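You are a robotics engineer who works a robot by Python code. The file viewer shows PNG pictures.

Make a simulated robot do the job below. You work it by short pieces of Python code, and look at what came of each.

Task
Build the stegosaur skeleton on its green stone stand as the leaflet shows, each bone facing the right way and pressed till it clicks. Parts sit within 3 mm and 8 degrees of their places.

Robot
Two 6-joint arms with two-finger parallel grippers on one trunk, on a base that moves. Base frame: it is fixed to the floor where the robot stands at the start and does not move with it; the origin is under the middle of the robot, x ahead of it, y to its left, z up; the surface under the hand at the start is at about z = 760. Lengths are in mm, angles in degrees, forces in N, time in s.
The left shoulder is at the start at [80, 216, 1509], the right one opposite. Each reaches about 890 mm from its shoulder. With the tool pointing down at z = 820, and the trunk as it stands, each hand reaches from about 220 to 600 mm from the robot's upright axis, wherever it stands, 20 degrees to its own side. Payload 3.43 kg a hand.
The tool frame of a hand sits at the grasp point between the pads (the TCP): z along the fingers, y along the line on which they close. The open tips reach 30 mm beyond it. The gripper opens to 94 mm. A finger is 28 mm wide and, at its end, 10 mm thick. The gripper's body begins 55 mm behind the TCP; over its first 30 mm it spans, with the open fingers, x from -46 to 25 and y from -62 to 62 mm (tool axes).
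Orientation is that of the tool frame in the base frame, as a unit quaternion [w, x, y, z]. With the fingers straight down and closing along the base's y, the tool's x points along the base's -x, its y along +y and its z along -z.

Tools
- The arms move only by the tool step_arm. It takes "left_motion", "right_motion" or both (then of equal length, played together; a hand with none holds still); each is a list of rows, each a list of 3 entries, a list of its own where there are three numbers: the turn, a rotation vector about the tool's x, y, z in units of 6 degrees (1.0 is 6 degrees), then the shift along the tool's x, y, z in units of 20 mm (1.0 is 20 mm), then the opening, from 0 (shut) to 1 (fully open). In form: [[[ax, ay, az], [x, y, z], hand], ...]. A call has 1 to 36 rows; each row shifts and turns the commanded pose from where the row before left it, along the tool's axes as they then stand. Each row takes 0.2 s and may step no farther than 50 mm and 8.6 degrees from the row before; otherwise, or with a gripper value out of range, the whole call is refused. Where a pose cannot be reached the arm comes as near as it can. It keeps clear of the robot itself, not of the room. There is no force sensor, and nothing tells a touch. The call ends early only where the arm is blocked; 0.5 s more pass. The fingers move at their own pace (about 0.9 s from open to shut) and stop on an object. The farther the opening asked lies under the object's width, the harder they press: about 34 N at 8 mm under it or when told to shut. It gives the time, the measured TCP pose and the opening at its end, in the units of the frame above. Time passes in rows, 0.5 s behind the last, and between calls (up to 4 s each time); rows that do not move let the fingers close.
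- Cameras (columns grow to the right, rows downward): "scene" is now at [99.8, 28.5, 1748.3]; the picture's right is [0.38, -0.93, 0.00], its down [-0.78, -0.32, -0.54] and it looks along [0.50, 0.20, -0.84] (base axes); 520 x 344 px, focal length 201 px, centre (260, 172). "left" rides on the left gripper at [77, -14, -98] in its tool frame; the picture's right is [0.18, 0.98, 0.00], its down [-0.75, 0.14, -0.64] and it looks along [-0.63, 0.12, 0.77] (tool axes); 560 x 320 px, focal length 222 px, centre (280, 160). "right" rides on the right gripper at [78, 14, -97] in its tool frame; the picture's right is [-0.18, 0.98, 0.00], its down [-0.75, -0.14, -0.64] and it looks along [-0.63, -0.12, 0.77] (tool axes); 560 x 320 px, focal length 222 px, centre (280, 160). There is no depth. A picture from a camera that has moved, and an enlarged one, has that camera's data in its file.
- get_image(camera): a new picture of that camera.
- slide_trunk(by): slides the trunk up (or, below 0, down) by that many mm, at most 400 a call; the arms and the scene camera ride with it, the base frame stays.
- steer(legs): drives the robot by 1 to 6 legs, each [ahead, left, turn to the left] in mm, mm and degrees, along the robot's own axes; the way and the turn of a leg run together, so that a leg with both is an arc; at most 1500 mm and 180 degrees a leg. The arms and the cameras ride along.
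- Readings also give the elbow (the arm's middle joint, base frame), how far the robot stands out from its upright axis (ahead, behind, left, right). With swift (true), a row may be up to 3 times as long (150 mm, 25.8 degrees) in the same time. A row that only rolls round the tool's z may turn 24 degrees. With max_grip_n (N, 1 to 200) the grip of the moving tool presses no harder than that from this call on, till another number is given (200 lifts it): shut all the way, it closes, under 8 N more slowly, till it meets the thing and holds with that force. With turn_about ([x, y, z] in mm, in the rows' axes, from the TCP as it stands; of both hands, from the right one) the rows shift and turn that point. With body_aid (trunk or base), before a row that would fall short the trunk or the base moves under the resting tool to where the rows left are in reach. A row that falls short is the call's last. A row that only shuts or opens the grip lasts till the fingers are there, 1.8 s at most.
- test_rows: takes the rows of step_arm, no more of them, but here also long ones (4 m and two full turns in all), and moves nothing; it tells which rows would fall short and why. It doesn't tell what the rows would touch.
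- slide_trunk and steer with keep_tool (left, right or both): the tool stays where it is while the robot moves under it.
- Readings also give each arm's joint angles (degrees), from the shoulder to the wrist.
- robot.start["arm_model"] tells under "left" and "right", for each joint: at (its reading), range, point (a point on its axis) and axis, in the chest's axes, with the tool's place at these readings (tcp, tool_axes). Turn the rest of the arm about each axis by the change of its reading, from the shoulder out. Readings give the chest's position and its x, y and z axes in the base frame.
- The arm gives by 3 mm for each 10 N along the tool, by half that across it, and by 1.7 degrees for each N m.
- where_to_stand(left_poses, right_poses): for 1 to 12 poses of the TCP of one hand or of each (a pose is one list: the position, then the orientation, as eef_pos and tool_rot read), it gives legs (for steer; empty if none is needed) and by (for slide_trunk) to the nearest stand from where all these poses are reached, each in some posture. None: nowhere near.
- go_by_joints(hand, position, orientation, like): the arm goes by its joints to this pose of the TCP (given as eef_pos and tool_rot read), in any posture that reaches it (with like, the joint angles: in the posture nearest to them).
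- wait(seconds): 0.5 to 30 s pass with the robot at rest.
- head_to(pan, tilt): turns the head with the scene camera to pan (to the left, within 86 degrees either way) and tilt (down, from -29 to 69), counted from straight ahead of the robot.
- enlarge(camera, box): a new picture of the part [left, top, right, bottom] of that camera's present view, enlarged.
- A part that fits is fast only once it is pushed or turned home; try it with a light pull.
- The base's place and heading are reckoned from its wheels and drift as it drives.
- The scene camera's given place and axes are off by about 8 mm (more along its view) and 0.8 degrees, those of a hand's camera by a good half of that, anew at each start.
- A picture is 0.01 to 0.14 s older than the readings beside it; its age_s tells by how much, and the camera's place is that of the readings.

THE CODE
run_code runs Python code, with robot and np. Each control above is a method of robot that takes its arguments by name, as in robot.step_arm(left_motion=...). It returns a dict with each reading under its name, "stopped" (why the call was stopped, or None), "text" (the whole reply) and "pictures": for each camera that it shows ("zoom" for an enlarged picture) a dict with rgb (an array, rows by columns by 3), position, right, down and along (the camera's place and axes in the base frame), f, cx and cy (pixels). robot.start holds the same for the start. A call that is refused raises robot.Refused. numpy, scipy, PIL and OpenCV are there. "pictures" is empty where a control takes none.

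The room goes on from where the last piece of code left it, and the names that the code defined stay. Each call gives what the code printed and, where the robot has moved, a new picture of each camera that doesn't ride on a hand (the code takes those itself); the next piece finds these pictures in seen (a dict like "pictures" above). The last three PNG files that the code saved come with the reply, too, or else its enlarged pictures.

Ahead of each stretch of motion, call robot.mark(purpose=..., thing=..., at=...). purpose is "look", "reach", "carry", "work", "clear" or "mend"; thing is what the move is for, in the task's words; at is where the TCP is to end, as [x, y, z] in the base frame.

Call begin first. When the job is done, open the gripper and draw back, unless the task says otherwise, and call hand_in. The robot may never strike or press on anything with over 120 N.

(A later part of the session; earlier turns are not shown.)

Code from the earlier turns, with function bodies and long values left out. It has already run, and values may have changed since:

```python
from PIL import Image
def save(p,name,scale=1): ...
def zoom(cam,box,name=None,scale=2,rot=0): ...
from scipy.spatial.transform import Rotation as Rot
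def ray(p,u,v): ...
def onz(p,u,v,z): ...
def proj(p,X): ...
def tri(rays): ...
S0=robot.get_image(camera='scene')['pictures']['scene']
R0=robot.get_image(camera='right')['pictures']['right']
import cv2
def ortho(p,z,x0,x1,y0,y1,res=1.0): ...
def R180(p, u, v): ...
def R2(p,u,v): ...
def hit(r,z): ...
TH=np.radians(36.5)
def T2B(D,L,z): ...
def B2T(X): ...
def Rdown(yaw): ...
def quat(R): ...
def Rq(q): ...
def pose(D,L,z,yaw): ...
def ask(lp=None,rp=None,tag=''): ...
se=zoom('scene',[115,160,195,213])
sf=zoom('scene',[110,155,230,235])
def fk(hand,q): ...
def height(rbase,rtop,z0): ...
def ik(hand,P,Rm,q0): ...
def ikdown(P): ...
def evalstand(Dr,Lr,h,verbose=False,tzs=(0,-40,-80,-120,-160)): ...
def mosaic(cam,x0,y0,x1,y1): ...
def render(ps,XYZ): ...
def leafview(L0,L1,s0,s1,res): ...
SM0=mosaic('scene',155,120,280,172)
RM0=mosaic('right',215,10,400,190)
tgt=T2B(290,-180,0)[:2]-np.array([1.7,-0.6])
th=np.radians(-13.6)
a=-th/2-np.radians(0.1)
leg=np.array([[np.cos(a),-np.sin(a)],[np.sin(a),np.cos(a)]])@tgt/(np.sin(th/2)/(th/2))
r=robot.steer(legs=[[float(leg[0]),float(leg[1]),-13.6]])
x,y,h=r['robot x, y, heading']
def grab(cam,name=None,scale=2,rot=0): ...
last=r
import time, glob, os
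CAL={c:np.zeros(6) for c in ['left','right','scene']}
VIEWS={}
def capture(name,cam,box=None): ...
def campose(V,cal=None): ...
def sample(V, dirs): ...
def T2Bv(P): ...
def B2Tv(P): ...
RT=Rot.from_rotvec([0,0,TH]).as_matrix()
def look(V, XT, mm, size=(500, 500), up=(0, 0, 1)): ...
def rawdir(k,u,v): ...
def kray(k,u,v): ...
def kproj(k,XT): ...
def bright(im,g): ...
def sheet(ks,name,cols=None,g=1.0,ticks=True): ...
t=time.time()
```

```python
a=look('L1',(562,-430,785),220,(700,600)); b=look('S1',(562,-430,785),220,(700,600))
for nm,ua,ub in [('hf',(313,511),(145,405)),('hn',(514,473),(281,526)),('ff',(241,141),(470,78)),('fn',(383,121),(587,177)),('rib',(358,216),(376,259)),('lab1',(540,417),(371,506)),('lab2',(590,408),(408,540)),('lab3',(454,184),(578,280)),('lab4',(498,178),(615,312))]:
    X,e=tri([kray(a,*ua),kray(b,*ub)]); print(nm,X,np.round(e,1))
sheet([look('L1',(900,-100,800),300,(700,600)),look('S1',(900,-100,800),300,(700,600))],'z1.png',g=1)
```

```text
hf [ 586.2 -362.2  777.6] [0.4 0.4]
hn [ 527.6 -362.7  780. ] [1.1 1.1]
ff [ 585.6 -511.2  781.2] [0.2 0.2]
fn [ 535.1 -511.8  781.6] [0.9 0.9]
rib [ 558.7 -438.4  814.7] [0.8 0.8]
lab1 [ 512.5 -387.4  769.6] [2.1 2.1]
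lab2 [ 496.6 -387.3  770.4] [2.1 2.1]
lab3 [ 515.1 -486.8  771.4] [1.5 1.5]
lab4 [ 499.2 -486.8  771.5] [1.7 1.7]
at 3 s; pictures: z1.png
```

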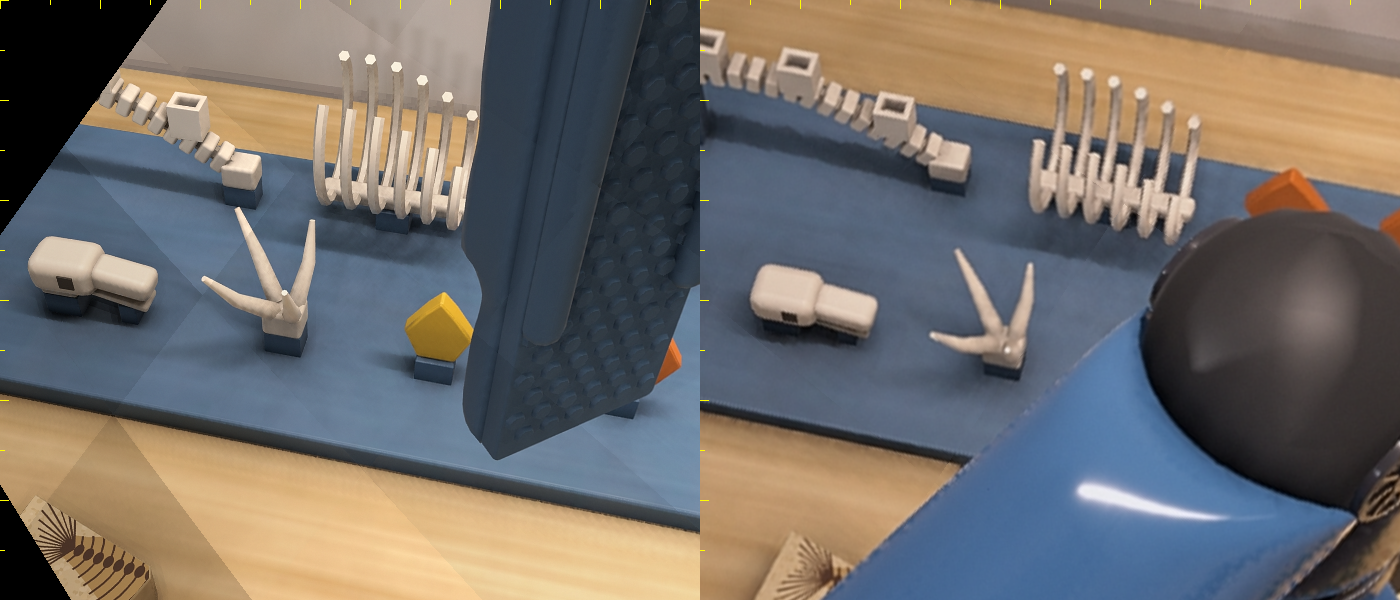

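```python
from scipy.spatial.transform import Slerp
def ortho_R(R): U,_,Vt=np.linalg.svd(R); return U@Vt
def meas(hand,r=None):
    r=r or last; return B2Tv(np.array(r[hand+'_eef_pos'])), RT.T@Rq(r[hand+'_tool_rot'])
CMD={h:list(meas(h))+[1.0] for h in ['left','right']}   # table frame
def Rtool(yaw=90,tilt=0):
    # tool x at yaw (table frame) when pointing down; tilt turns the fingers away from the camera side
    return Rdown(yaw)@Rot.from_euler('y',-tilt,degrees=True).as_matrix()
def path(start,wps,n=None,vmax=42,wmax=7.5,ease=True,smooth=0):
    # start/wps: (P,R,open). returns list of poses, one per row
    pts=[start]+list(wps); seg=[]
    for a,b in zip(pts[:-1],pts[1:]):
        seg.append(max(np.linalg.norm(np.array(b[0])-a[0])/vmax,np.degrees(Rot.from_matrix(a[1].T@b[1]).magnitude())/wmax,1e-3))
    s=np.r_[0,np.cumsum(seg)]
    if n is None: n=int(np.ceil(s[-1]+(1 if ease else 0)))
    n=max(n,1)
    w=np.ones(n)
    if ease and n>=3: w[0]=.5; w[-1]=.5
    u=np.cumsum(w)/w.sum()*s[-1]; u=np.minimum(u,s[-1])
    sl=Slerp(s,Rot.from_matrix([p[1] for p in pts])); PP=np.array([p[0] for p in pts],float); OO=np.array([p[2] for p in pts],float)
    out=[[np.array([np.interp(x,s,PP[:,i]) for i in range(3)]),sl(x).as_matrix(),float(np.interp(x,s,OO))] for x in u]
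    for _ in range(smooth):
        Q=[np.array(start[0])]+[o[0] for o in out]
        for i in range(len(out)-1): out[i][0]=(Q[i]+2*Q[i+1]+Q[i+2])/4
    return out
def rows(start,poses):
    out=[]; P,R=np.array(start[0],float),start[1]
    for p,r,o in poses:
        out.append([[float(v) for v in np.degrees(Rot.from_matrix(R.T@r).as_rotvec())/6],[float(v) for v in R.T@(p-P)/20],float(np.clip(o,0,1))]); P,R=np.array(p,float),r
    return out
def report(hand):
    P,R=meas(hand); c=CMD[hand]
    print(hand,'meas',P,'err',np.round(P-c[0],2),'rot err',np.round(np.degrees(Rot.from_matrix(R@c[1].T).as_rotvec()),2),'w',last[hand+'_gripper_width'],'q',last[hand+'_joint angles'],'elbow',B2Tv(last[hand+'_elbow']),'trunk',last['trunk travel left (down, up)'])
def play(left=None,right=None,**kw):
    global last
    a={}
    if left: a['left_motion']=rows(CMD['left'],left)
    if right: a['right_motion']=rows(CMD['right'],right)
    r=robot.step_arm(**a,**kw); last=r
    if left: CMD['left']=[np.array(left[-1][0],float),left[-1][1],left[-1][2]]
    if right: CMD['right']=[np.array(right[-1][0],float),right[-1][1],right[-1][2]]
    if r['stopped']: print('STOPPED',r['stopped'],r['text'])
    if left: report('left')
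    if right: report('right')
    return r
def test(left=None,right=None):
    a={}
    if left: a['left_motion']=rows(CMD['left'],left)
    if right: a['right_motion']=rows(CMD['right'],right)
    print(robot.test_rows(**a)['text'])
def mark(purpose,thing,P): robot.mark(purpose=purpose,thing=thing,at=[float(round(v,1)) for v in T2Bv(P)])
print(CMD)
for P,yaw,tilt in [((350,-380,916),180,68),((370,-430,925),185,64),((380,-480,925),195,64),((390,-520,925),205,64)]:
    print(P,yaw,tilt); test(right=path(CMD['right'],[(P,Rtool(yaw,tilt),1)]))
print(Rtool(180,68))
```

```text
{'left': [array([ 672.7, -219.8, 1012.8]), array([[-0.6,  0.8,  0. ],
       [ 0.8,  0.6,  0. ],
       [ 0. ,  0. , -1. ]]), 1.0], 'right': [array([ 639.7, -570.2, 1090.6]), array([[-0.7,  0.8, -0. ],
       [ 0.8,  0.7,  0. ],
       [ 0. ,  0. , -1. ]]), 1.0]}
(350, -380, 916) 180 68
right hand would fall short: row 11, 12 (row 11: the arm would meet the robot's body; short by 4.0 mm and 1.0 degrees; another posture of the arm reaches the last pose; with body_aid the robot looks for a place from which the rows are in reach)
(370, -430, 925) 185 64
right hand would fall short: row 11, 12 (row 11: the arm would meet the robot's body; short by 8.0 mm and 2.0 degrees; the last pose is in reach with the trunk moved by -750.0 mm; with body_aid the robot looks for a place from which the rows are in reach)
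(380, -480, 925) 195 64
right hand would fall short: row 12, 13 (row 12: the arm would meet the robot's body; short by 17.0 mm and 5.0 degrees; the last pose is in reach with the trunk moved by -750.0 mm; with body_aid the robot looks for a place from which the rows are in reach)
(390, -520, 925) 205 64
every row is in reach
[[-0.4  0.   0.9]
 [ 0.   1.  -0. ]
 [-0.9  0.  -0.4]]
at 3 s; pictures: scene
```

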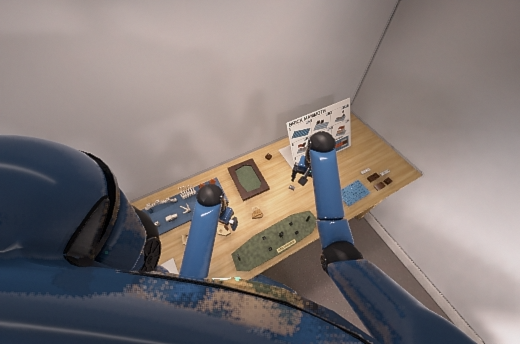

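```python
def mount(V,hand):
    P=np.array(V['read'][hand+'_eef_pos']); R=Rq(V['read'][hand+'_tool_rot']); return R.T@(V['o']-P), R.T@V['R']
MR=mount(VIEWS['R1'],'right'); ML=mount(VIEWS['L1'],'left'); print(MR,ML)
feat=np.array([[586,-362,780],[528,-362,780],[586,-511,780],[535,-511,780],[558,-438,813],[557,-216,855],[557,-216,875],[561,-588,830],[561,-588,850],[557,-352,885],[557,-375,885],[557,-385,915],[557,-420,912],[557,-465,890],[559,-500,850],[559,-522,850],[557,-305,905]])
ims=[]
for P,yaw,tilt in [((390,-520,925),205,64),((400,-490,930),200,66),((410,-470,935),197,66),((400,-500,940),200,68),((420,-440,935),190,64),((400,-510,915),200,72)]:
    R=Rtool(yaw,tilt); o=np.array(P)+R@MR[0]; Rc=R@MR[1]
    print(P,yaw,tilt,'cam',o); test(right=path(CMD['right'],[(P,R,1)]))
    im=np.ascontiguousarray(VIEWS['R1']['full']['rgb']).astype(np.uint8).copy(); c=(feat-o)@Rc
    for u,v in zip(280+221.6*c[:,0]/c[:,2],160+221.6*c[:,1]/c[:,2]): cv2.circle(im,(int(u),int(v)),3,(255,0,0),-1)
    ims.append(dict(rgb=im[::-1,::-1]))
sheet(ims,'z1.png',cols=2,ticks=False)
```

```text
(array([ 75.3,  15.1, -98.4]), array([[-0.2, -0.8, -0.6],
       [ 1. , -0.1, -0.1],
       [ 0. , -0.6,  0.8]])) (array([ 77.3, -13.5, -97.6]), array([[ 0.2, -0.8, -0.6],
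       [ 1. ,  0.1,  0.1],
       [ 0. , -0.6,  0.8]]))
(390, -520, 925) 205 64 cam [ 273.5 -557.6  900.4]
every row is in reach
(400, -490, 930) 200 66 cam [ 281.6 -517.   901.2]
right hand would fall short: row 14 (row 14: the arm would meet the robot's body; short by 6.0 mm and 2.0 degrees; the last pose is in reach with the trunk moved by -300.0 mm; with body_aid the robot looks for a place from which the rows are in reach)
(410, -470, 935) 197 66 cam [ 290.3 -490.8  906.2]
every row is in reach
(400, -500, 940) 200 68 cam [ 282.6 -526.6  907. ]
right hand would fall short: row 14 (row 14: the arm would meet the robot's body; short by 6.0 mm and 2.0 degrees; the last pose is in reach with the trunk moved by -300.0 mm; with body_aid the robot looks for a place from which the rows are in reach)
(420, -440, 935) 190 64 cam [ 297.7 -446.2  910.4]
every row is in reach
(400, -510, 915) 200 72 cam [ 285.  -535.8  873.8]
every row is in reach
at 3 s; pictures: scene, z1.png
```

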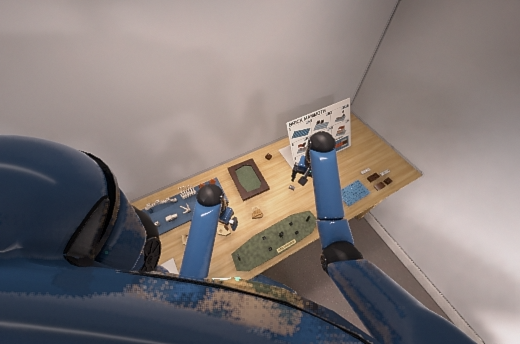

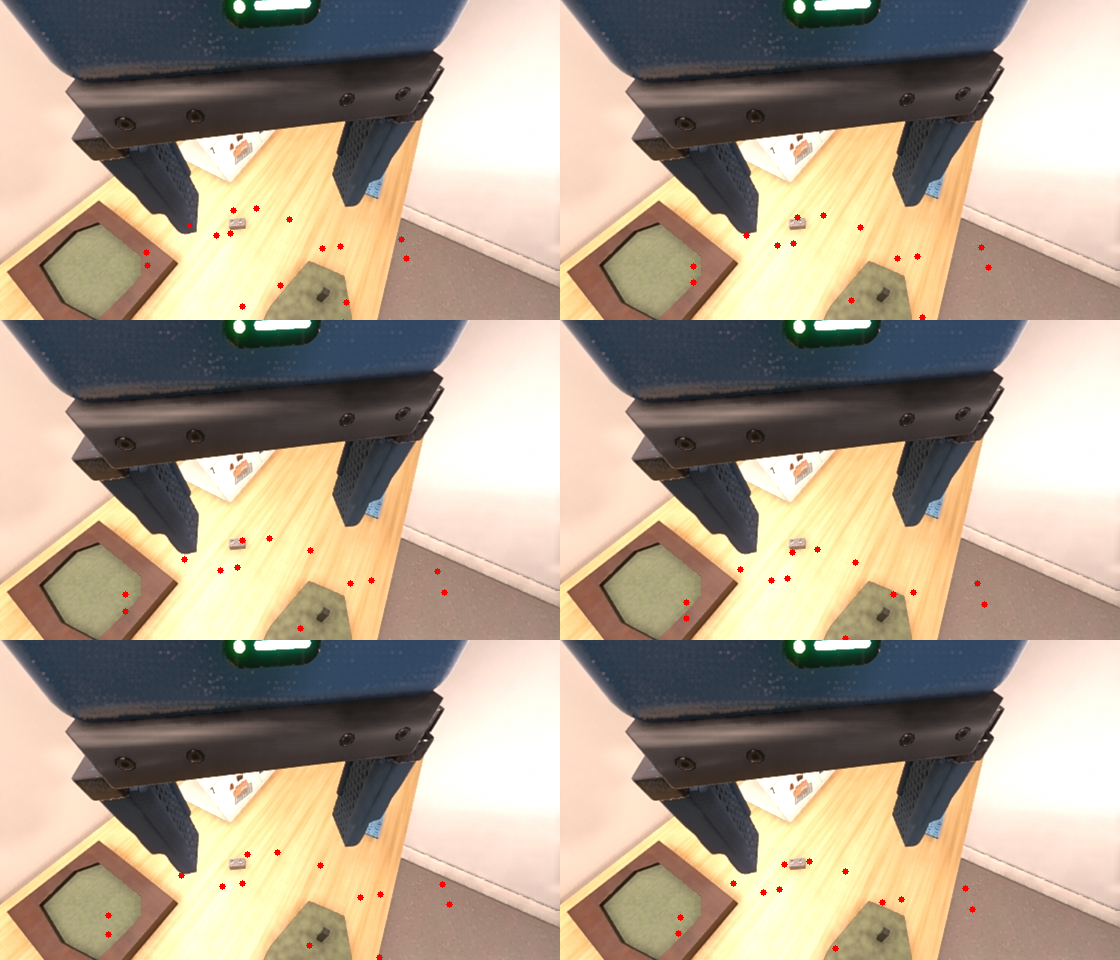

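```python
ims=[]
for P,yaw,tilt in [((390,-490,905),208,59),((395,-470,905),205,58),((400,-450,910),200,56),((385,-510,900),210,61)]:
    R=Rtool(yaw,tilt); o=np.array(P)+R@MR[0]; Rc=R@MR[1]
    print(P,yaw,tilt,'cam',o); test(right=path(CMD['right'],[(np.array(P)+[0,0,25],R,1)]))
    im=np.ascontiguousarray(VIEWS['R1']['full']['rgb']).astype(np.uint8).copy(); c=(feat-o)@Rc
    for u,v in zip(280+221.6*c[:,0]/c[:,2],160+221.6*c[:,1]/c[:,2]): cv2.circle(im,(int(u),int(v)),3,(255,0,0),-1)
    ims.append(dict(rgb=im[::-1,::-1]))
sheet(ims,'z1.png',cols=2,ticks=False)
RL=Rtool(90,0)
for z in [890,915]:
    test(left=path(CMD['left'],[((900,-60,1000),RL,1),((880,280,980),RL,1),((880,280,z),RL,1)]))
for z in [850,875]:
    test(left=path(CMD['left'],[((900,-60,1000),RL,1),((960,150,980),RL,1),((960,150,z),RL,1)]))
```

```text
(390, -490, 905) 208 59 cam [ 274.2 -534.5  891.1]
every row is in reach
(395, -470, 905) 205 58 cam [ 276.8 -508.4  893.3]
every row is in reach
(400, -450, 910) 200 56 cam [ 278.6 -478.1  902.6]
every row is in reach
(385, -510, 900) 210 61 cam [ 271.3 -558.2  881.8]
every row is in reach
every row is in reach
every row is in reach
left hand would fall short: row 16 (row 16: the arm is stretched; short by 5.0 mm and 0.0 degrees; the last pose is in reach with the trunk moved by -100.0 mm; with body_aid the robot looks for a place from which the rows are in reach)
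every row is in reach
at 3 s; pictures: scene, z1.png
```

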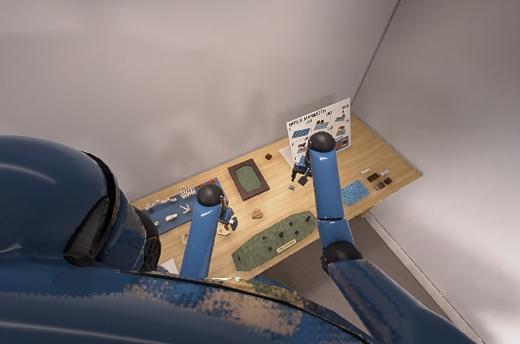

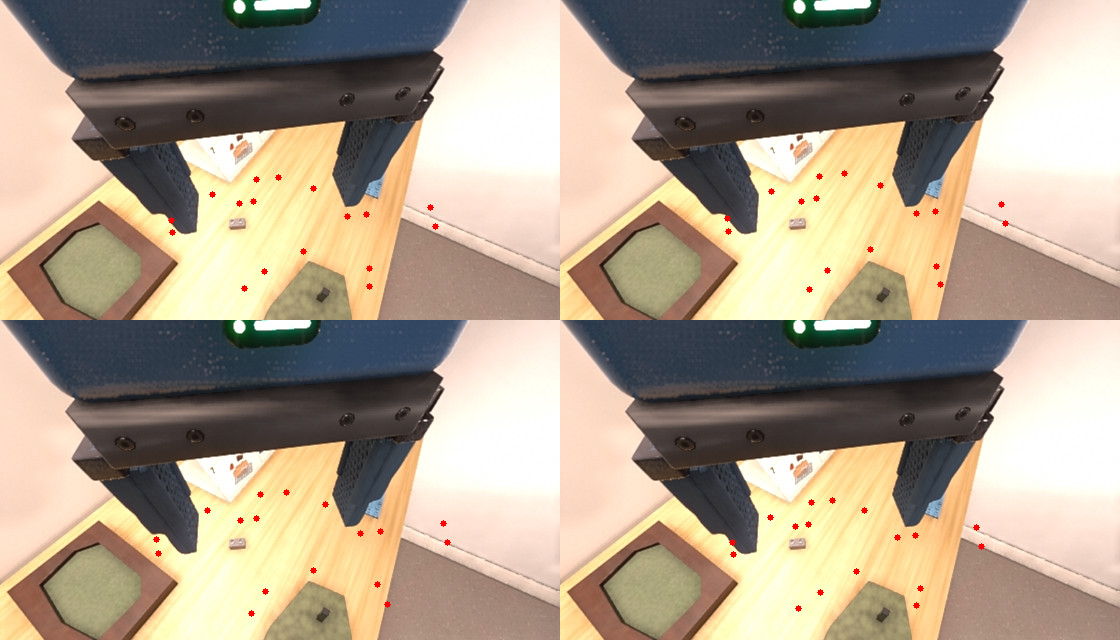

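```python
mark('reach','hind legs',(880,280,975))
last=robot.slide_trunk(by=-25)
CMD={h:list(meas(h))+[1.0] for h in ['left','right']}
RP=((392,-485,908),Rtool(205,61),1.0)
pr=path(CMD['right'],[RP]); pl=path(CMD['left'],[((850,20,985),RL,1.0)],n=len(pr))
test(left=pl,right=pr)
play(left=pl,right=pr)
capture('L2','left'); capture('R2','right',[60,0,470,190])
grab('left','z1.png',2,180); grab('right','z2.png',2,180)
```

```text
left hand would fall short: row 3, 4, 5, 6, 7, 8, 9, 10, 11, 12, 13, 14 (row 3: the arm would meet the robot's body; short by 11.0 mm and 2.0 degrees; another posture of the arm reaches the last pose; with body_aid the robot looks for a place from which the rows are in reach)
left meas [ 696.8 -181.7  988.1] err [-153.2 -201.7    3.1] rot err [ 0.1 -0.1 34.6] w 93.9 q [24.7, -21.5, 0.0, 128.4, -0.1, -106.9, -30.7] elbow [ 410.5  -48.5 1138.5] trunk [-815.0, 25.0]
right meas [ 592.4 -554.3 1036.3] err [200.4 -69.3 128.3] rot err [ 11.1  51.6 -54.1] w 94.0 q [-24.3, 11.9, 0.0, 102.5, 4.1, -102.8, 12.8] elbow [ 272.3 -420.1 1141.1] trunk [-815.0, 25.0]
at 6 s; pictures: scene, z1.png, z2.png
```

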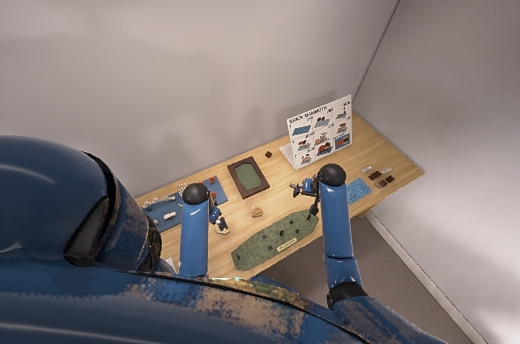

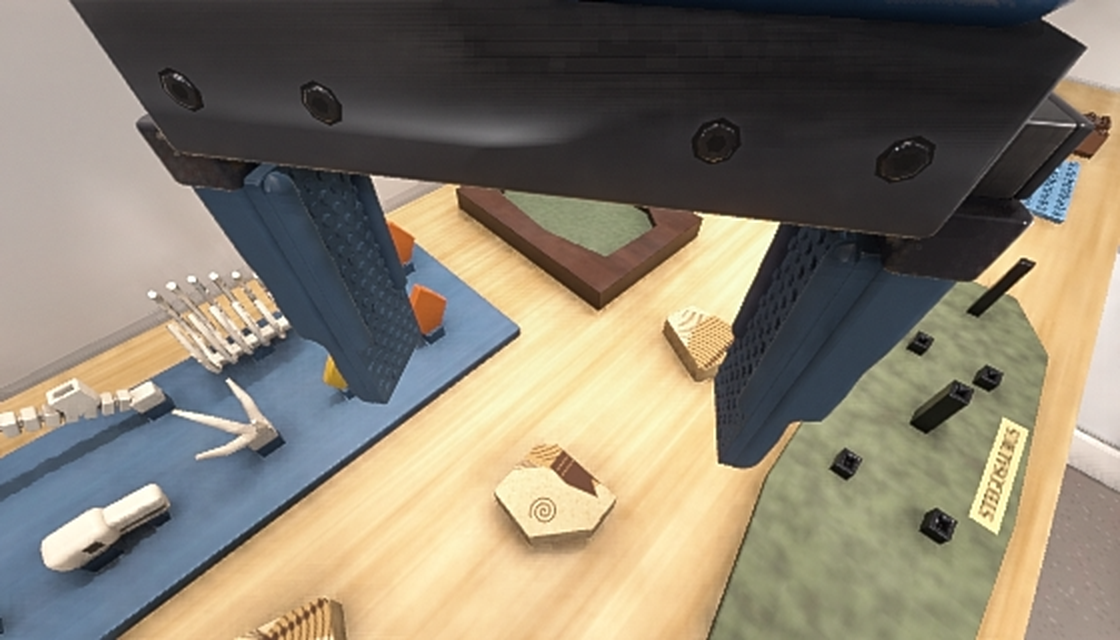

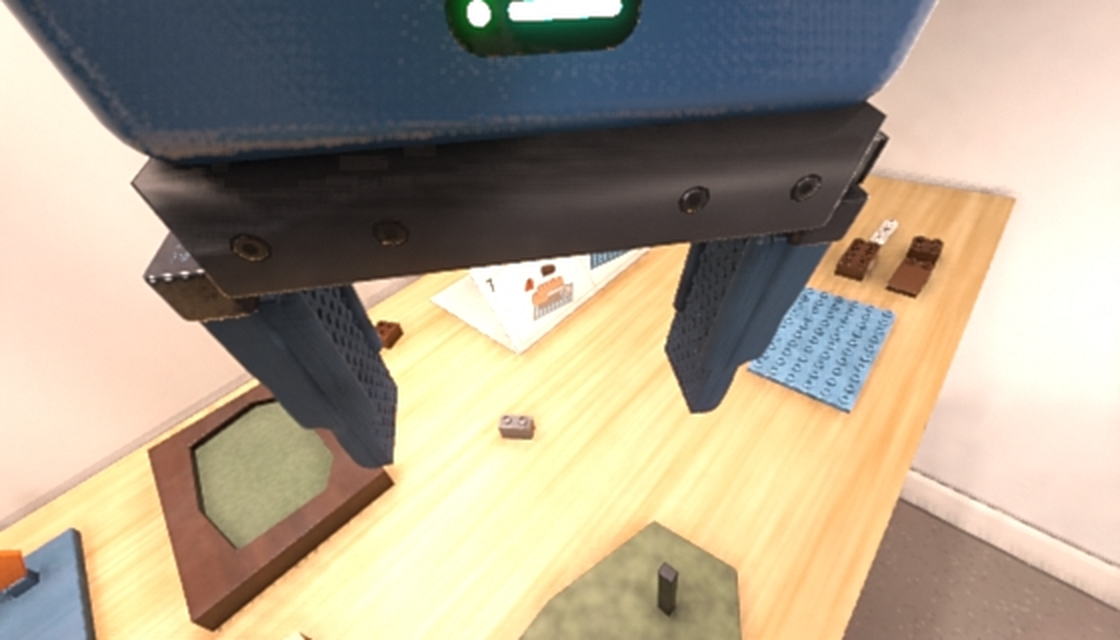

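```python
print(last['text'])
def resync(*hands):
    for h in hands: CMD[h]=list(meas(h))+[CMD[h][2]]
resync('left','right')
def ok(left=None,right=None):
    a={}
    if left: a['left_motion']=rows(CMD['left'],left)
    if right: a['right_motion']=rows(CMD['right'],right)
    t=robot.test_rows(**a)['text']
    if 'every row is in reach' not in t or 'fall short' in t: print(t); return False
    return True
def go(left=None,right=None,**kw):
    assert ok(left,right),'not played'
    return play(left,right,**kw)
pr=path(CMD['right'],[RP]); 
Rm=Rtool(110,0)
pl=path(CMD['left'],[((800,-185,985),Rm,1.0),((860,0,985),RL,1.0)],n=len(pr),smooth=2)
print(len(pr),ok(pl,pr))
```

```text
clock: 5.9
left_eef_pos: [668.2, 268.4, 988.1]
left_tool_rot: [0.0, 0.164, 0.986, 0.001]
left_gripper_width: 93.9
left_joint angles: [24.7, -21.5, 0.0, 128.4, -0.1, -106.9, -30.7]
left_elbow: [358.8, 205.2, 1138.5]
left hand out of reach, approached as far as the arm can: row 3 (row 3: the arm would meet the robot's body; short by 13.0 mm and 2.0 degrees)
right_eef_pos: [805.9, -93.2, 1036.3]
right_tool_rot: [0.092, 0.001, 0.994, 0.055]
right_gripper_width: 94.0
right_joint angles: [-24.3, 11.9, 0.0, 102.5, 4.1, -102.8, 12.8]
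right_elbow: [468.8, -175.7, 1141.1]
left joints allow a turn about the tool's z of: [140.0, -200.0]
right joints allow a turn about the tool's z of: [160.0, -180.0]
trunk travel left (down, up): [-815.0, 25.0]
robot x, y, heading: [333.4, 30.8, -12.8]
stands out: [529.0, 383.0, 369.0, 346.0]
chest position: [330.3, 30.8, 1486.1]
chest axes: [[0.9746, -0.2239, 0.0001], [0.2239, 0.9746, 0.0002], [-0.0002, -0.0001, 1.0]]
head pan, tilt: [22.2, 57.4]
12 True
at 6 s; pictures: scene
```

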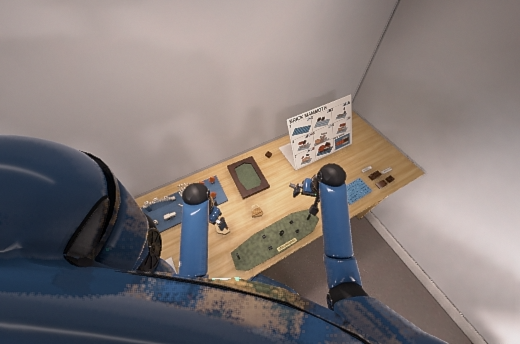

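```python
mark('reach','hind legs',(880,280,975))
go(left=pl,right=pr)
capture('L3','left'); capture('R3','right',[60,0,470,190])
grab('left','z1.png',2,180); grab('right','z2.png',2,180)
```

```text
left meas [862.   -1.5 983.8] err [ 2.  -1.5 -1.2] rot err [-0.3 -0.   0.3] w 93.9 q [63.8, 3.5, 0.0, 104.3, 0.2, -107.9, -104.0] elbow [ 557.6  -75.2 1127.8] trunk [-815.0, 25.0]
right meas [ 391.1 -483.7  906.3] err [-0.9  1.3 -1.7] rot err [-0.1 -0.3  0. ] w 94.0 q [23.7, -21.3, 0.0, 94.0, 60.2, -88.6, -109.3] elbow [ 144.6 -281.7 1136.2] trunk [-815.0, 25.0]
at 9 s; pictures: scene, z1.png, z2.png
```

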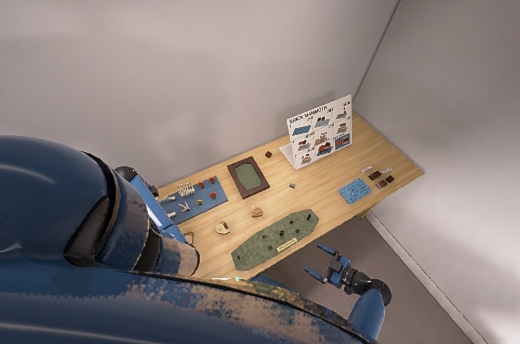

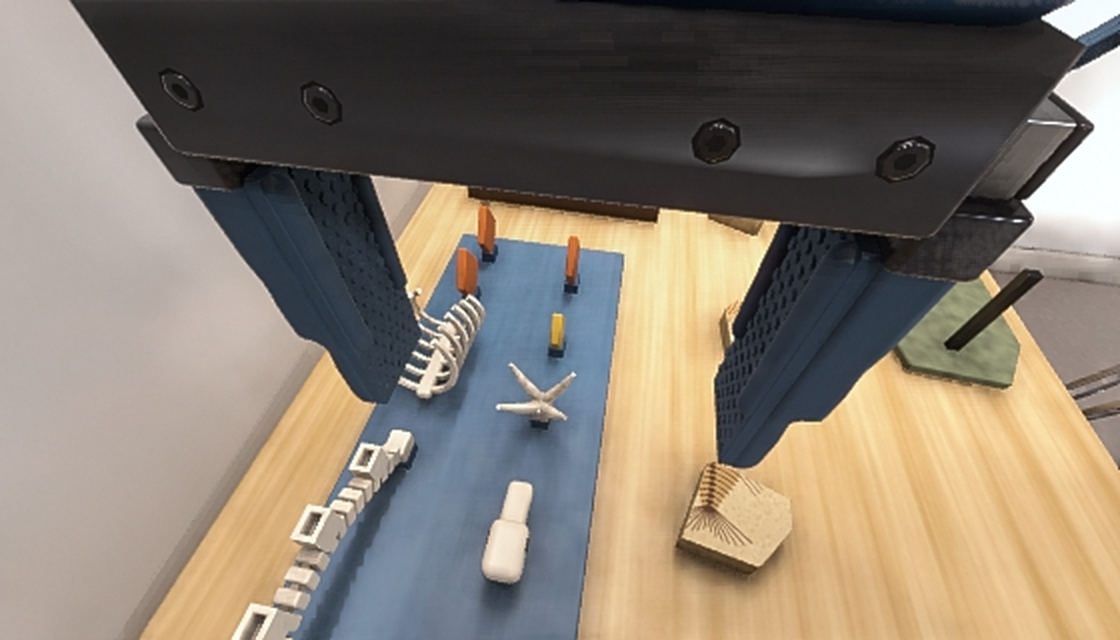

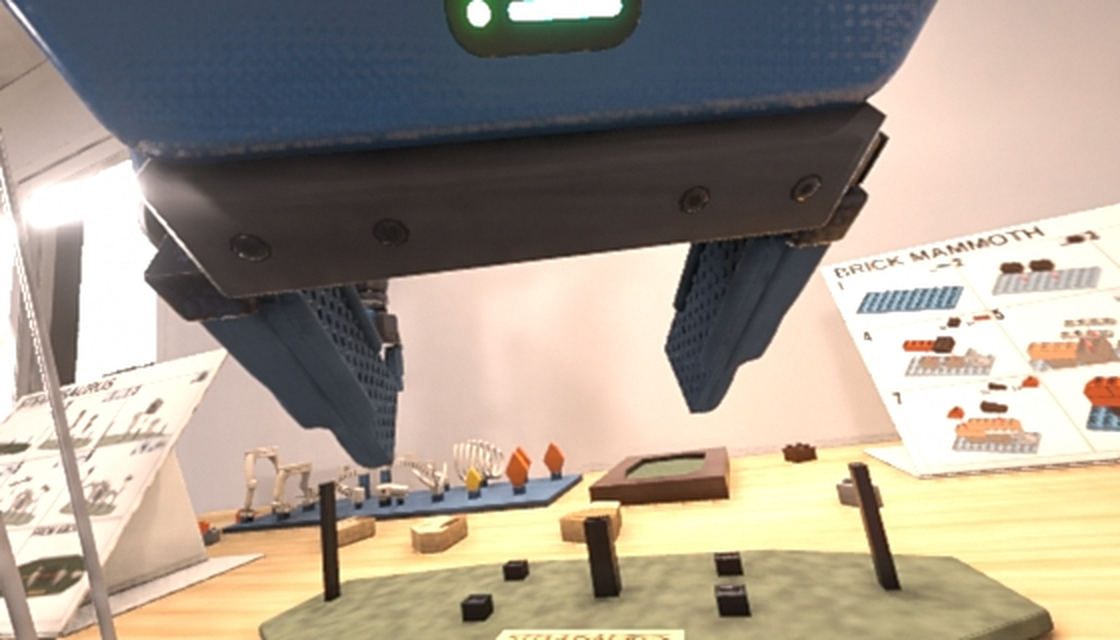

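```python
def oldview(name,cam,full,tiles):
    V=dict(name=name,cam=cam,full=full,tiles=tiles,o=np.array(full['position'],float),R=ortho_R(np.stack([full['right'],full['down'],full['along']],1).astype(float)),read=robot.start); VIEWS[name]=V
oldview('S0','scene',S0,SM0+[sf,se]); VIEWS['S0']['tiles']=[sf,se]+SM0
oldview('R0','right',R0,RM0)
o,R=campose(VIEWS['R3']); d=R@np.array([(560-226/2-280)/221.6,(320-350/2-160)/221.6,1]); d/=np.linalg.norm(d)
X,e=tri([(o,d),ray(sf,436,23)]); print('leaflet corner',B2Tv(X),e)
capture('R3b','right',[380,20,470,120]); VIEWS['R3']['tiles']+=VIEWS['R3b']['tiles']
sheet([look('R3',(880,230,830),200,(700,600)),look('S0',(880,230,830),200,(700,600))],'z1.png')
sheet([look('R3',(920,-130,810),240,(1400,600))],'z2.png')
```

```text
leaflet corner [ 660.5   46.8 1019.1] [np.float64(2.0247610977382773), np.float64(2.0247610977380988)]
at 9 s; pictures: z1.png, z2.png
```

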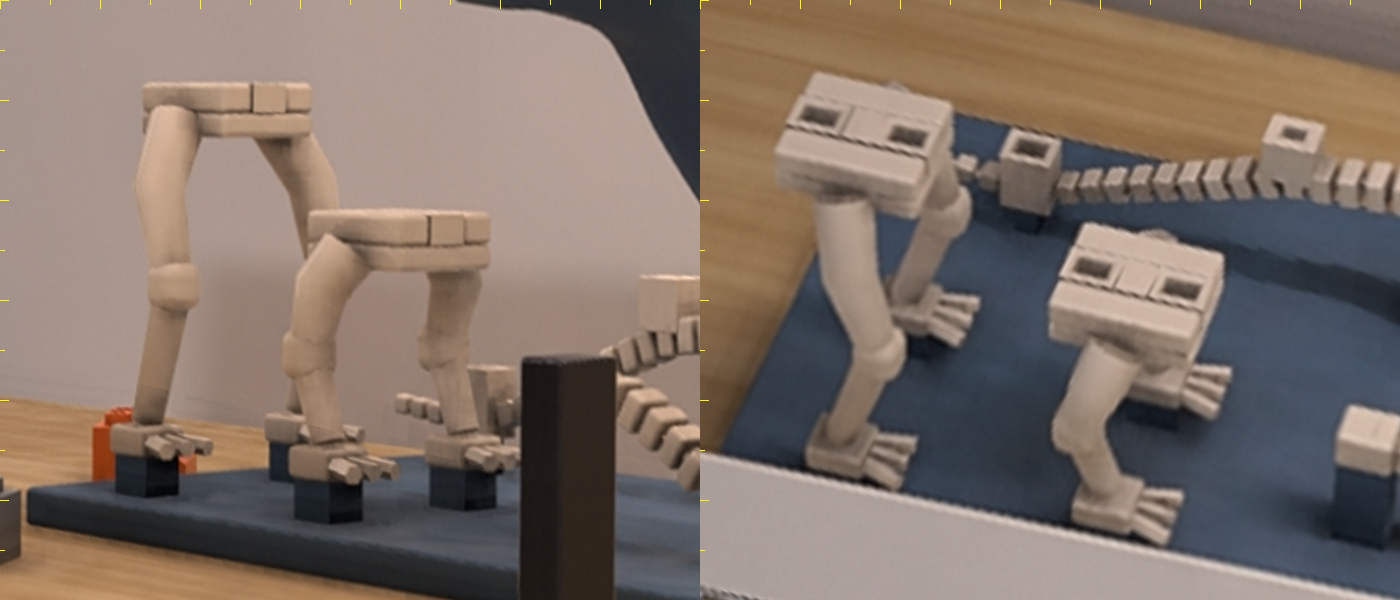

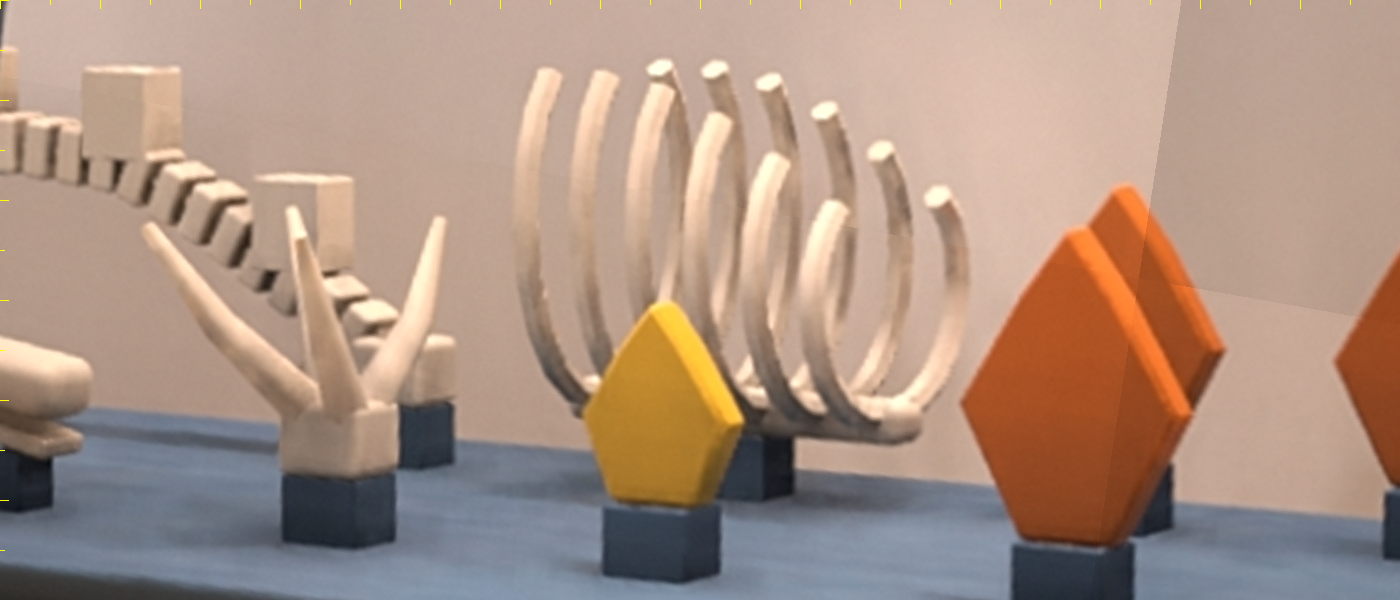

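```python
a=look('R3',(880,230,830),200,(700,600)); b=look('S0',(880,230,830),200,(700,600))
for nm,ua,ub in [('hind NL',(144,84),(76,150)),('hind NR',(222,84),(221,179)),('hind FR',(311,83),(253,102)),('front NL',(309,212),(349,299)),('front NR',(400,212),(492,326)),('front FR',(490,212),(524,254))]:
    X,e=tri([kray(a,*ua),kray(b,*ub)]); print(nm,X,np.round(e,1))
RN=Rtool(180,0)
pl=path(CMD['left'],[((885,150,985),Rtool(135,0),0.9),((882,283,975),RN,0.8)],smooth=1)
print(len(pl),ok(pl))
```

```text
hind NL [857.3 301.1 891.3] [1.2 1.2]
hind NR [857.5 260.  891.9] [0.5 0.5]
hind FR [889.6 261.2 891.8] [0.7 0.7]
front NL [859.  222.8 855.5] [0.5 0.5]
front NR [859.8 182.3 857. ] [0.6 0.6]
front FR [890.4 181.7 856. ] [0.4 0.4]
13 True
at 9 s; pictures: scene
```

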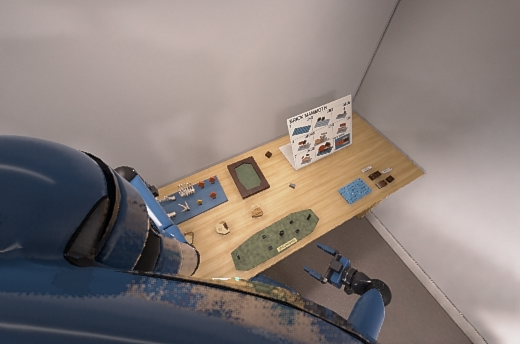

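```python
pl=path(CMD['left'],[((880,150,980),Rtool(135,0),0.9),((872,282,960),RN,0.75)],smooth=1)
mark('reach','hind legs',(872,282,960))
go(left=pl)
capture('L4','left'); capture('R4','right',[330,40,470,190])
grab('left','z1.png',2,180)
sheet([look('L4',(873,281,891),90,(700,600)),look('R4',(873,281,910),130,(700,600))],'z2.png')
```

```text
left meas [874.7 280.4 959.2] err [ 2.7 -1.6 -0.8] rot err [-0.3  0.1 -0.1] w 69.8 q [94.3, 29.3, 0.0, 63.0, 0.1, -92.6, -45.1] elbow [ 650.7   55.1 1187.4] trunk [-815.0, 25.0]
at 13 s; pictures: scene, z1.png, z2.png
```

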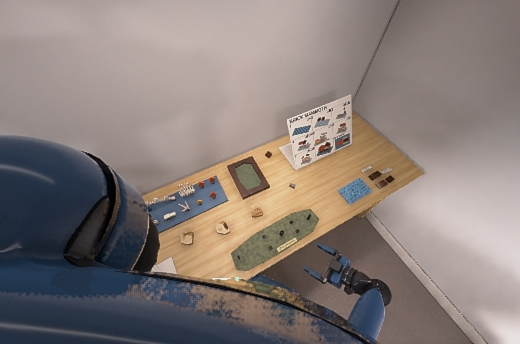

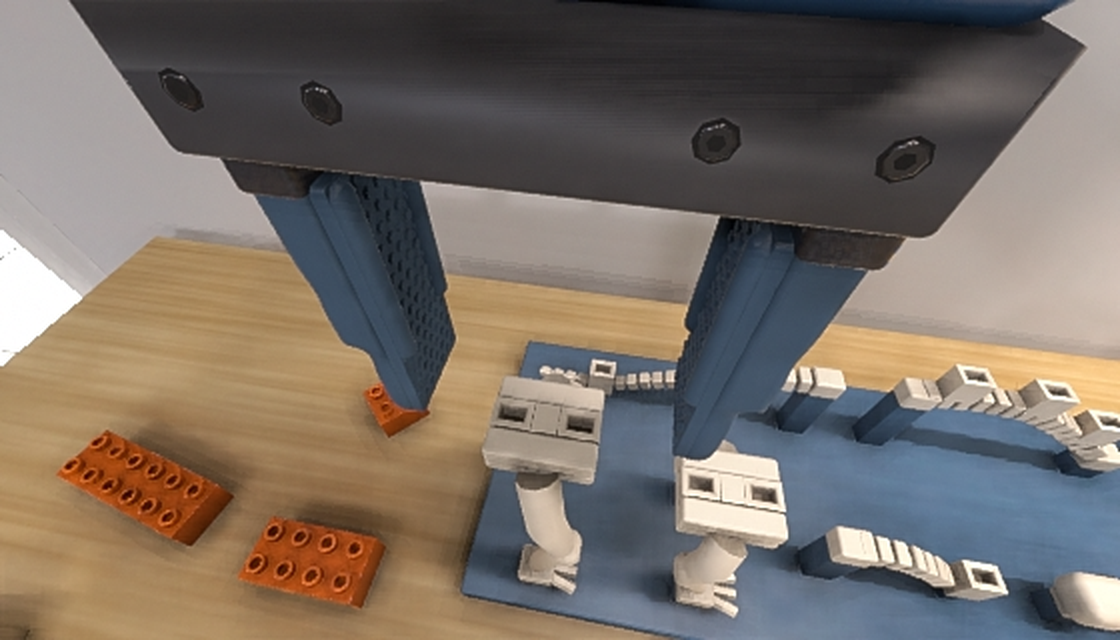

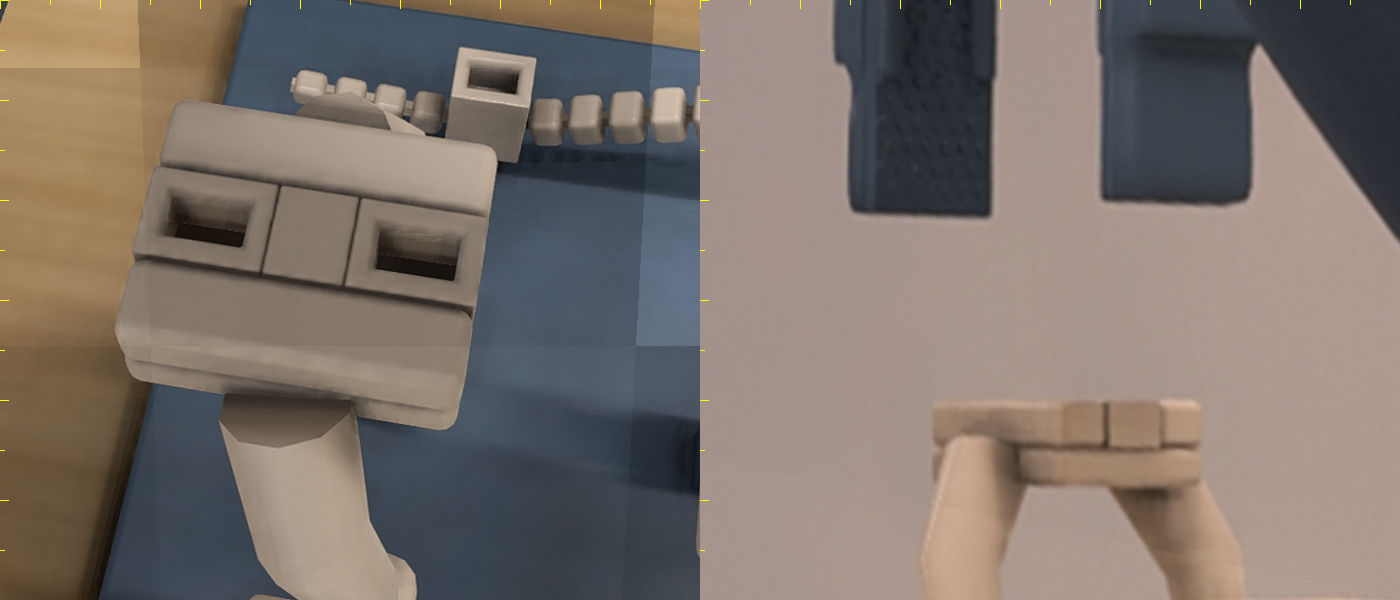

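```python
def top(V,C,w=30,h=None,res=0.1,ang=0):
    if isinstance(V,str): V=VIEWS[V]
    h=h or w; W,H=int(round(w/res)),int(round(h/res)); c,s=np.cos(np.radians(ang)),np.sin(np.radians(ang))
    eu=np.array([s,-c,0]); ev=np.array([-c,-s,0])
    uu,vv=np.meshgrid((np.arange(W)+.5-W/2)*res,(np.arange(H)+.5-H/2)*res)
    X=np.array(C,float)+uu[...,None]*eu+vv[...,None]*ev
    o,R=campose(V); rgb=sample(V,(T2Bv(X)-o)@R)
    return dict(rgb=rgb,V=V,C=np.array(C,float),eu=eu,ev=ev,res=res,W=W,H=H,o=o,R=R)
def tpt(k,u,v): return k['C']+(u-k['W']/2)*k['res']*k['eu']+(v-k['H']/2)*k['res']*k['ev']
def tuv(k,X): X=np.asarray(X,float)-k['C']; return np.stack([X@k['eu']/k['res']+k['W']/2,X@k['ev']/k['res']+k['H']/2],-1)
def tdir(k,X): d=(T2Bv(X)-k['o'])@k['R']; return d/np.linalg.norm(d)
def label(k,s):
    im=k.get('ov',k['rgb']).copy(); cv2.putText(im,s,(10,im.shape[0]-8),0,0.5,(0,255,0),1); k['ov']=im; return k
ks=[label(top(v,(958,-10,835),150,60,0.22),v) for v in ['L1','L2','L3','L4','S1','S0']]
sheet(ks,'z1.png',cols=2)
sheet([top('L4',(873,281,891),60,50,0.08)],'z2.png')
```

```text
at 13 s; pictures: z1.png, z2.png
```

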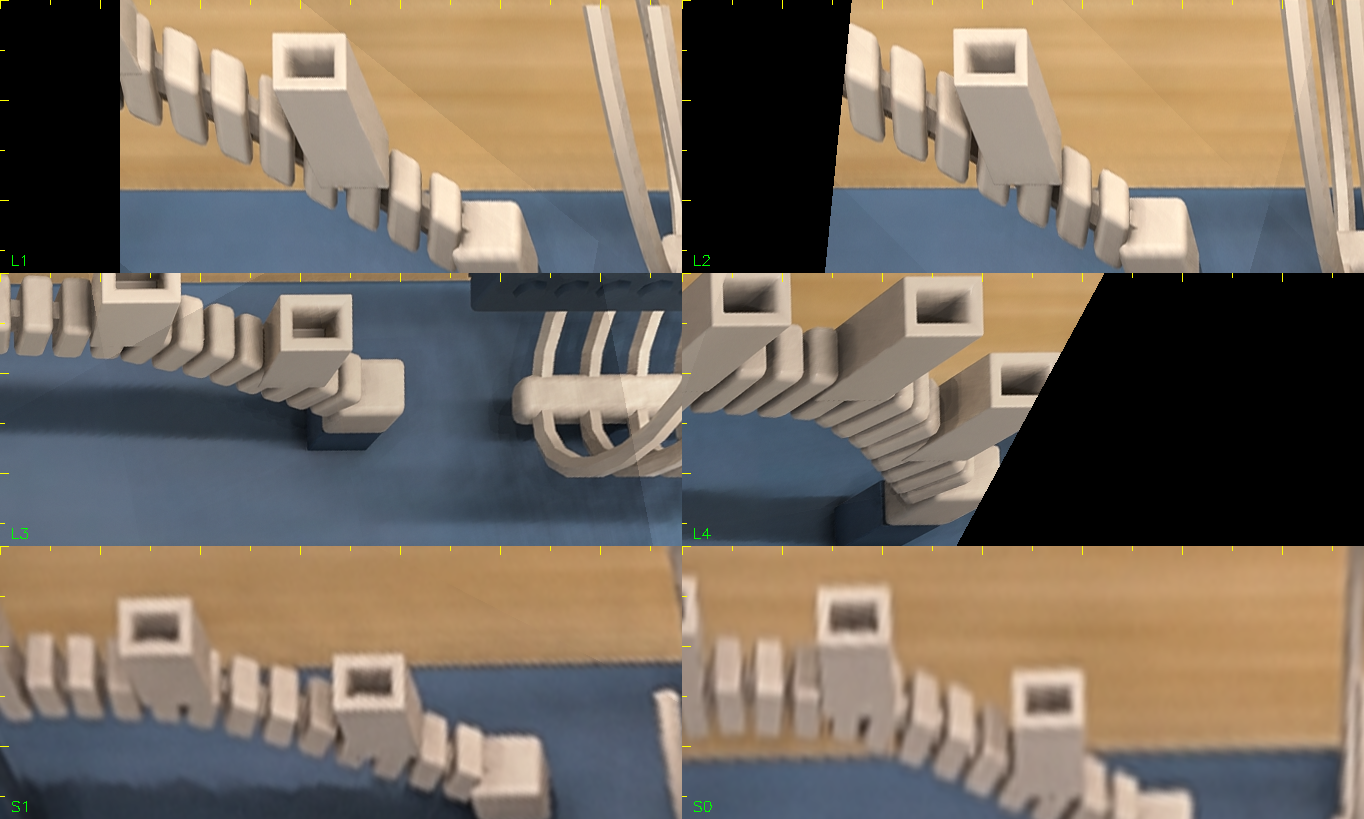

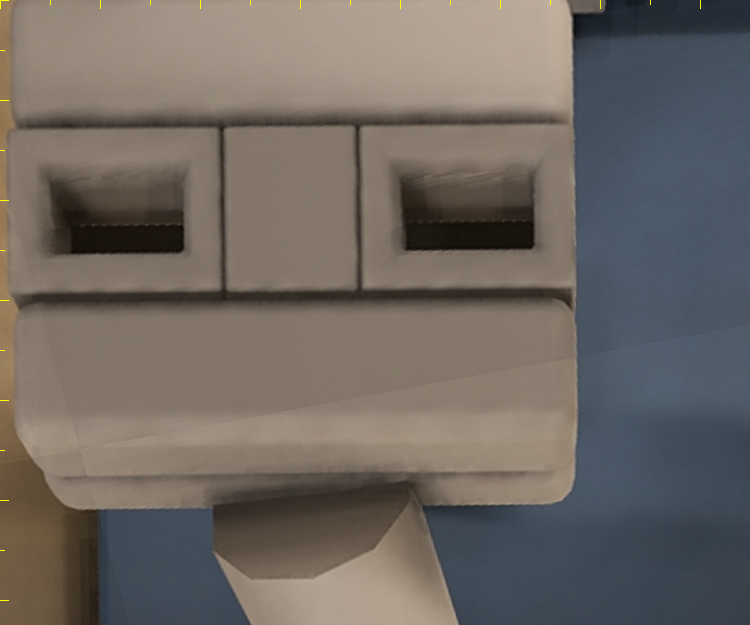

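```python
from scipy.ndimage import gaussian_filter, map_coordinates
from scipy.optimize import least_squares, minimize
def tray_(k,u,v): return B2Tv(k['o']),B2Tv(k['R']@tdir(k,tpt(k,u,v)))
K={v:top(v,(958,-10,835),150,60,0.22) for v in ['L1','L2','L3','L4','S1']}
print('sp3',tri([tray_(K['L1'],309,62),tray_(K['L2'],308,58),tray_(K['L3'],316,49),tray_(K['L4'],346,107),tray_(K['S1'],369,136)]))
print('sp2',tri([tray_(K['L4'],262,33),tray_(K['S1'],156,80),tray_(K['L3'],141,2)]))
def fitrect(k,w,h,rng=3.0,free=1.0):
    # outline of a w (along u) x h rectangle near the picture's middle; returns sides u0,u1,v0,v1 in px
    im=np.log(k['rgb'].astype(float)+12); res=k['res']; s=0.15/res
    gx=np.sqrt((gaussian_filter(im,(s,s,0),order=(0,1,0))**2).sum(2)); gy=np.sqrt((gaussian_filter(im,(s,s,0),order=(1,0,0))**2).sum(2))
    gx=np.sqrt(gx); gy=np.sqrt(gy)
    from scipy.ndimage import uniform_filter1d
    GX=uniform_filter1d(gx,int(0.8*h/res),axis=0); GY=uniform_filter1d(gy,int(0.8*w/res),axis=1)
    n=int(rng/res); best=(-1,)
    du,dv=np.meshgrid(np.arange(-n,n+1),np.arange(-n,n+1)); cu=k['W']/2-.5+du; cv=k['H']/2-.5+dv
    for sc in np.arange(1-0.07*free,1+0.0701*free,0.01):
        a,b=sc*w/2/res,sc*h/2/res
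        S=sum(map_coordinates(G,[cv+y,cu+x],order=1) for G,x,y in [(GX,-a,0),(GX,a,0),(GY,0,-b),(GY,0,b)])
        i=np.unravel_index(S.argmax(),S.shape)
        if S[i]>best[0]: best=(S[i],cu[i]+.5,cv[i]+.5,a,b)
    _,u,v,a,b=best
    return u,v,a,b
def drawpoly(k,uv,col=(255,0,0),closed=True):
    im=k.get('ov',k['rgb']).copy(); cv2.polylines(im,[np.round((np.array(uv)-.5)*16).astype(np.int32)],closed,col,1,cv2.LINE_AA,4); k['ov']=im
def drawpts(k,uv,col=(255,0,0),r=2):
    im=k.get('ov',k['rgb']).copy()
    for p in np.atleast_2d(uv): cv2.circle(im,tuple(int(x) for x in np.round((p-.5)*16)),r*16,col,-1,cv2.LINE_AA,4)
    k['ov']=im
OBS={}
def rectobs(v,nm,C,w=16,h=12.3,rng=4,res=0.12,size=28,free=1.0):
    k=top(v,C,size,size,res); u,vv,a,b=fitrect(k,w,h,rng,free)
    cs=[(u-a,vv-b),(u+a,vv-b),(u+a,vv+b),(u-a,vv+b)]; drawpts(k,cs,r=2); drawpts(k,[(u,vv)],(0,255,255),r=1)
    OBS[(v,nm)]=tdir(k,tpt(k,u,vv)); k['size']=(2*a*res,2*b*res); k['cen']=tpt(k,u,vv)
    return label(k,f'{v} {nm} {2*a*res:.1f}')
PT=dict(hf=(586.2,-362.2,779),hn=(527.6,-362.7,779),ff=(585.6,-511.2,780),fn=(535.1,-511.8,780),rib=(558.7,-438.4,814))
ks=[rectobs(v,n,PT[n]) for v in ['L1','L2','S1'] for n in PT]
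sheet(ks,'z1.png',cols=5,g=0.55,ticks=False)
```

```text
sp3 (array([966.5,  -7.7, 838.1]), [np.float64(2.846787022440695), np.float64(3.5588004728740983), np.float64(9.646400469840602), np.float64(3.7564558079443464), np.float64(11.769819404898072)])
sp2 (array([968.4,  31. , 851.5]), [np.float64(3.807480522400207), np.float64(8.229994938531263), np.float64(10.730324676803177)])
at 13 s; pictures: z1.png
```

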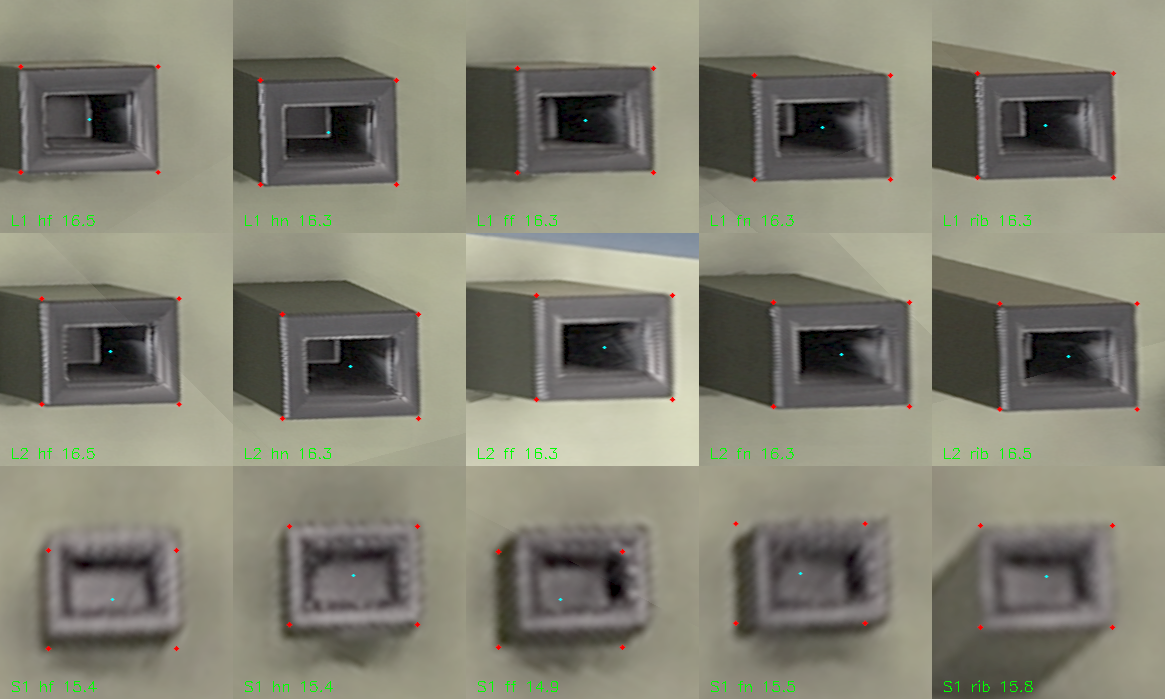

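```python
for n in ['hf','ff','fn']: OBS.pop(('S1',n))
def cen(k,u,v,z): o,d=tray_(k,u,v); return o+d*(z-o[2])/d[2]
ks=[]
for v,uv in [('L1',(309,62)),('L2',(308,58)),('L3',(316,49)),('S1',(369,136))]: ks.append(rectobs(v,'sp3',cen(K[v],*uv,838),16.3,12.5))
for v,uv in [('L4',(262,33)),('S1',(156,80)),('L3',(141,-10))]: ks.append(rectobs(v,'sp2',cen(K[v],*uv,855),16.3,12.5))
sheet(ks,'z1.png',cols=4,ticks=False)
sheet([label(top(v,(965,50,857),90,50,0.2),v) for v in ['L3','L4','S1']]+[label(top(v,(880,0,800),90,50,0.2),v) for v in ['L1','L3','L4']],'z2.png',cols=3)
sheet([label(top(v,(915,-255,768),200,200,0.45),v) for v in ['L1','L2','L3','S1','R3']],'z3.png',cols=3)
```

```text
at 13 s; pictures: z1.png, z2.png, z3.png
```

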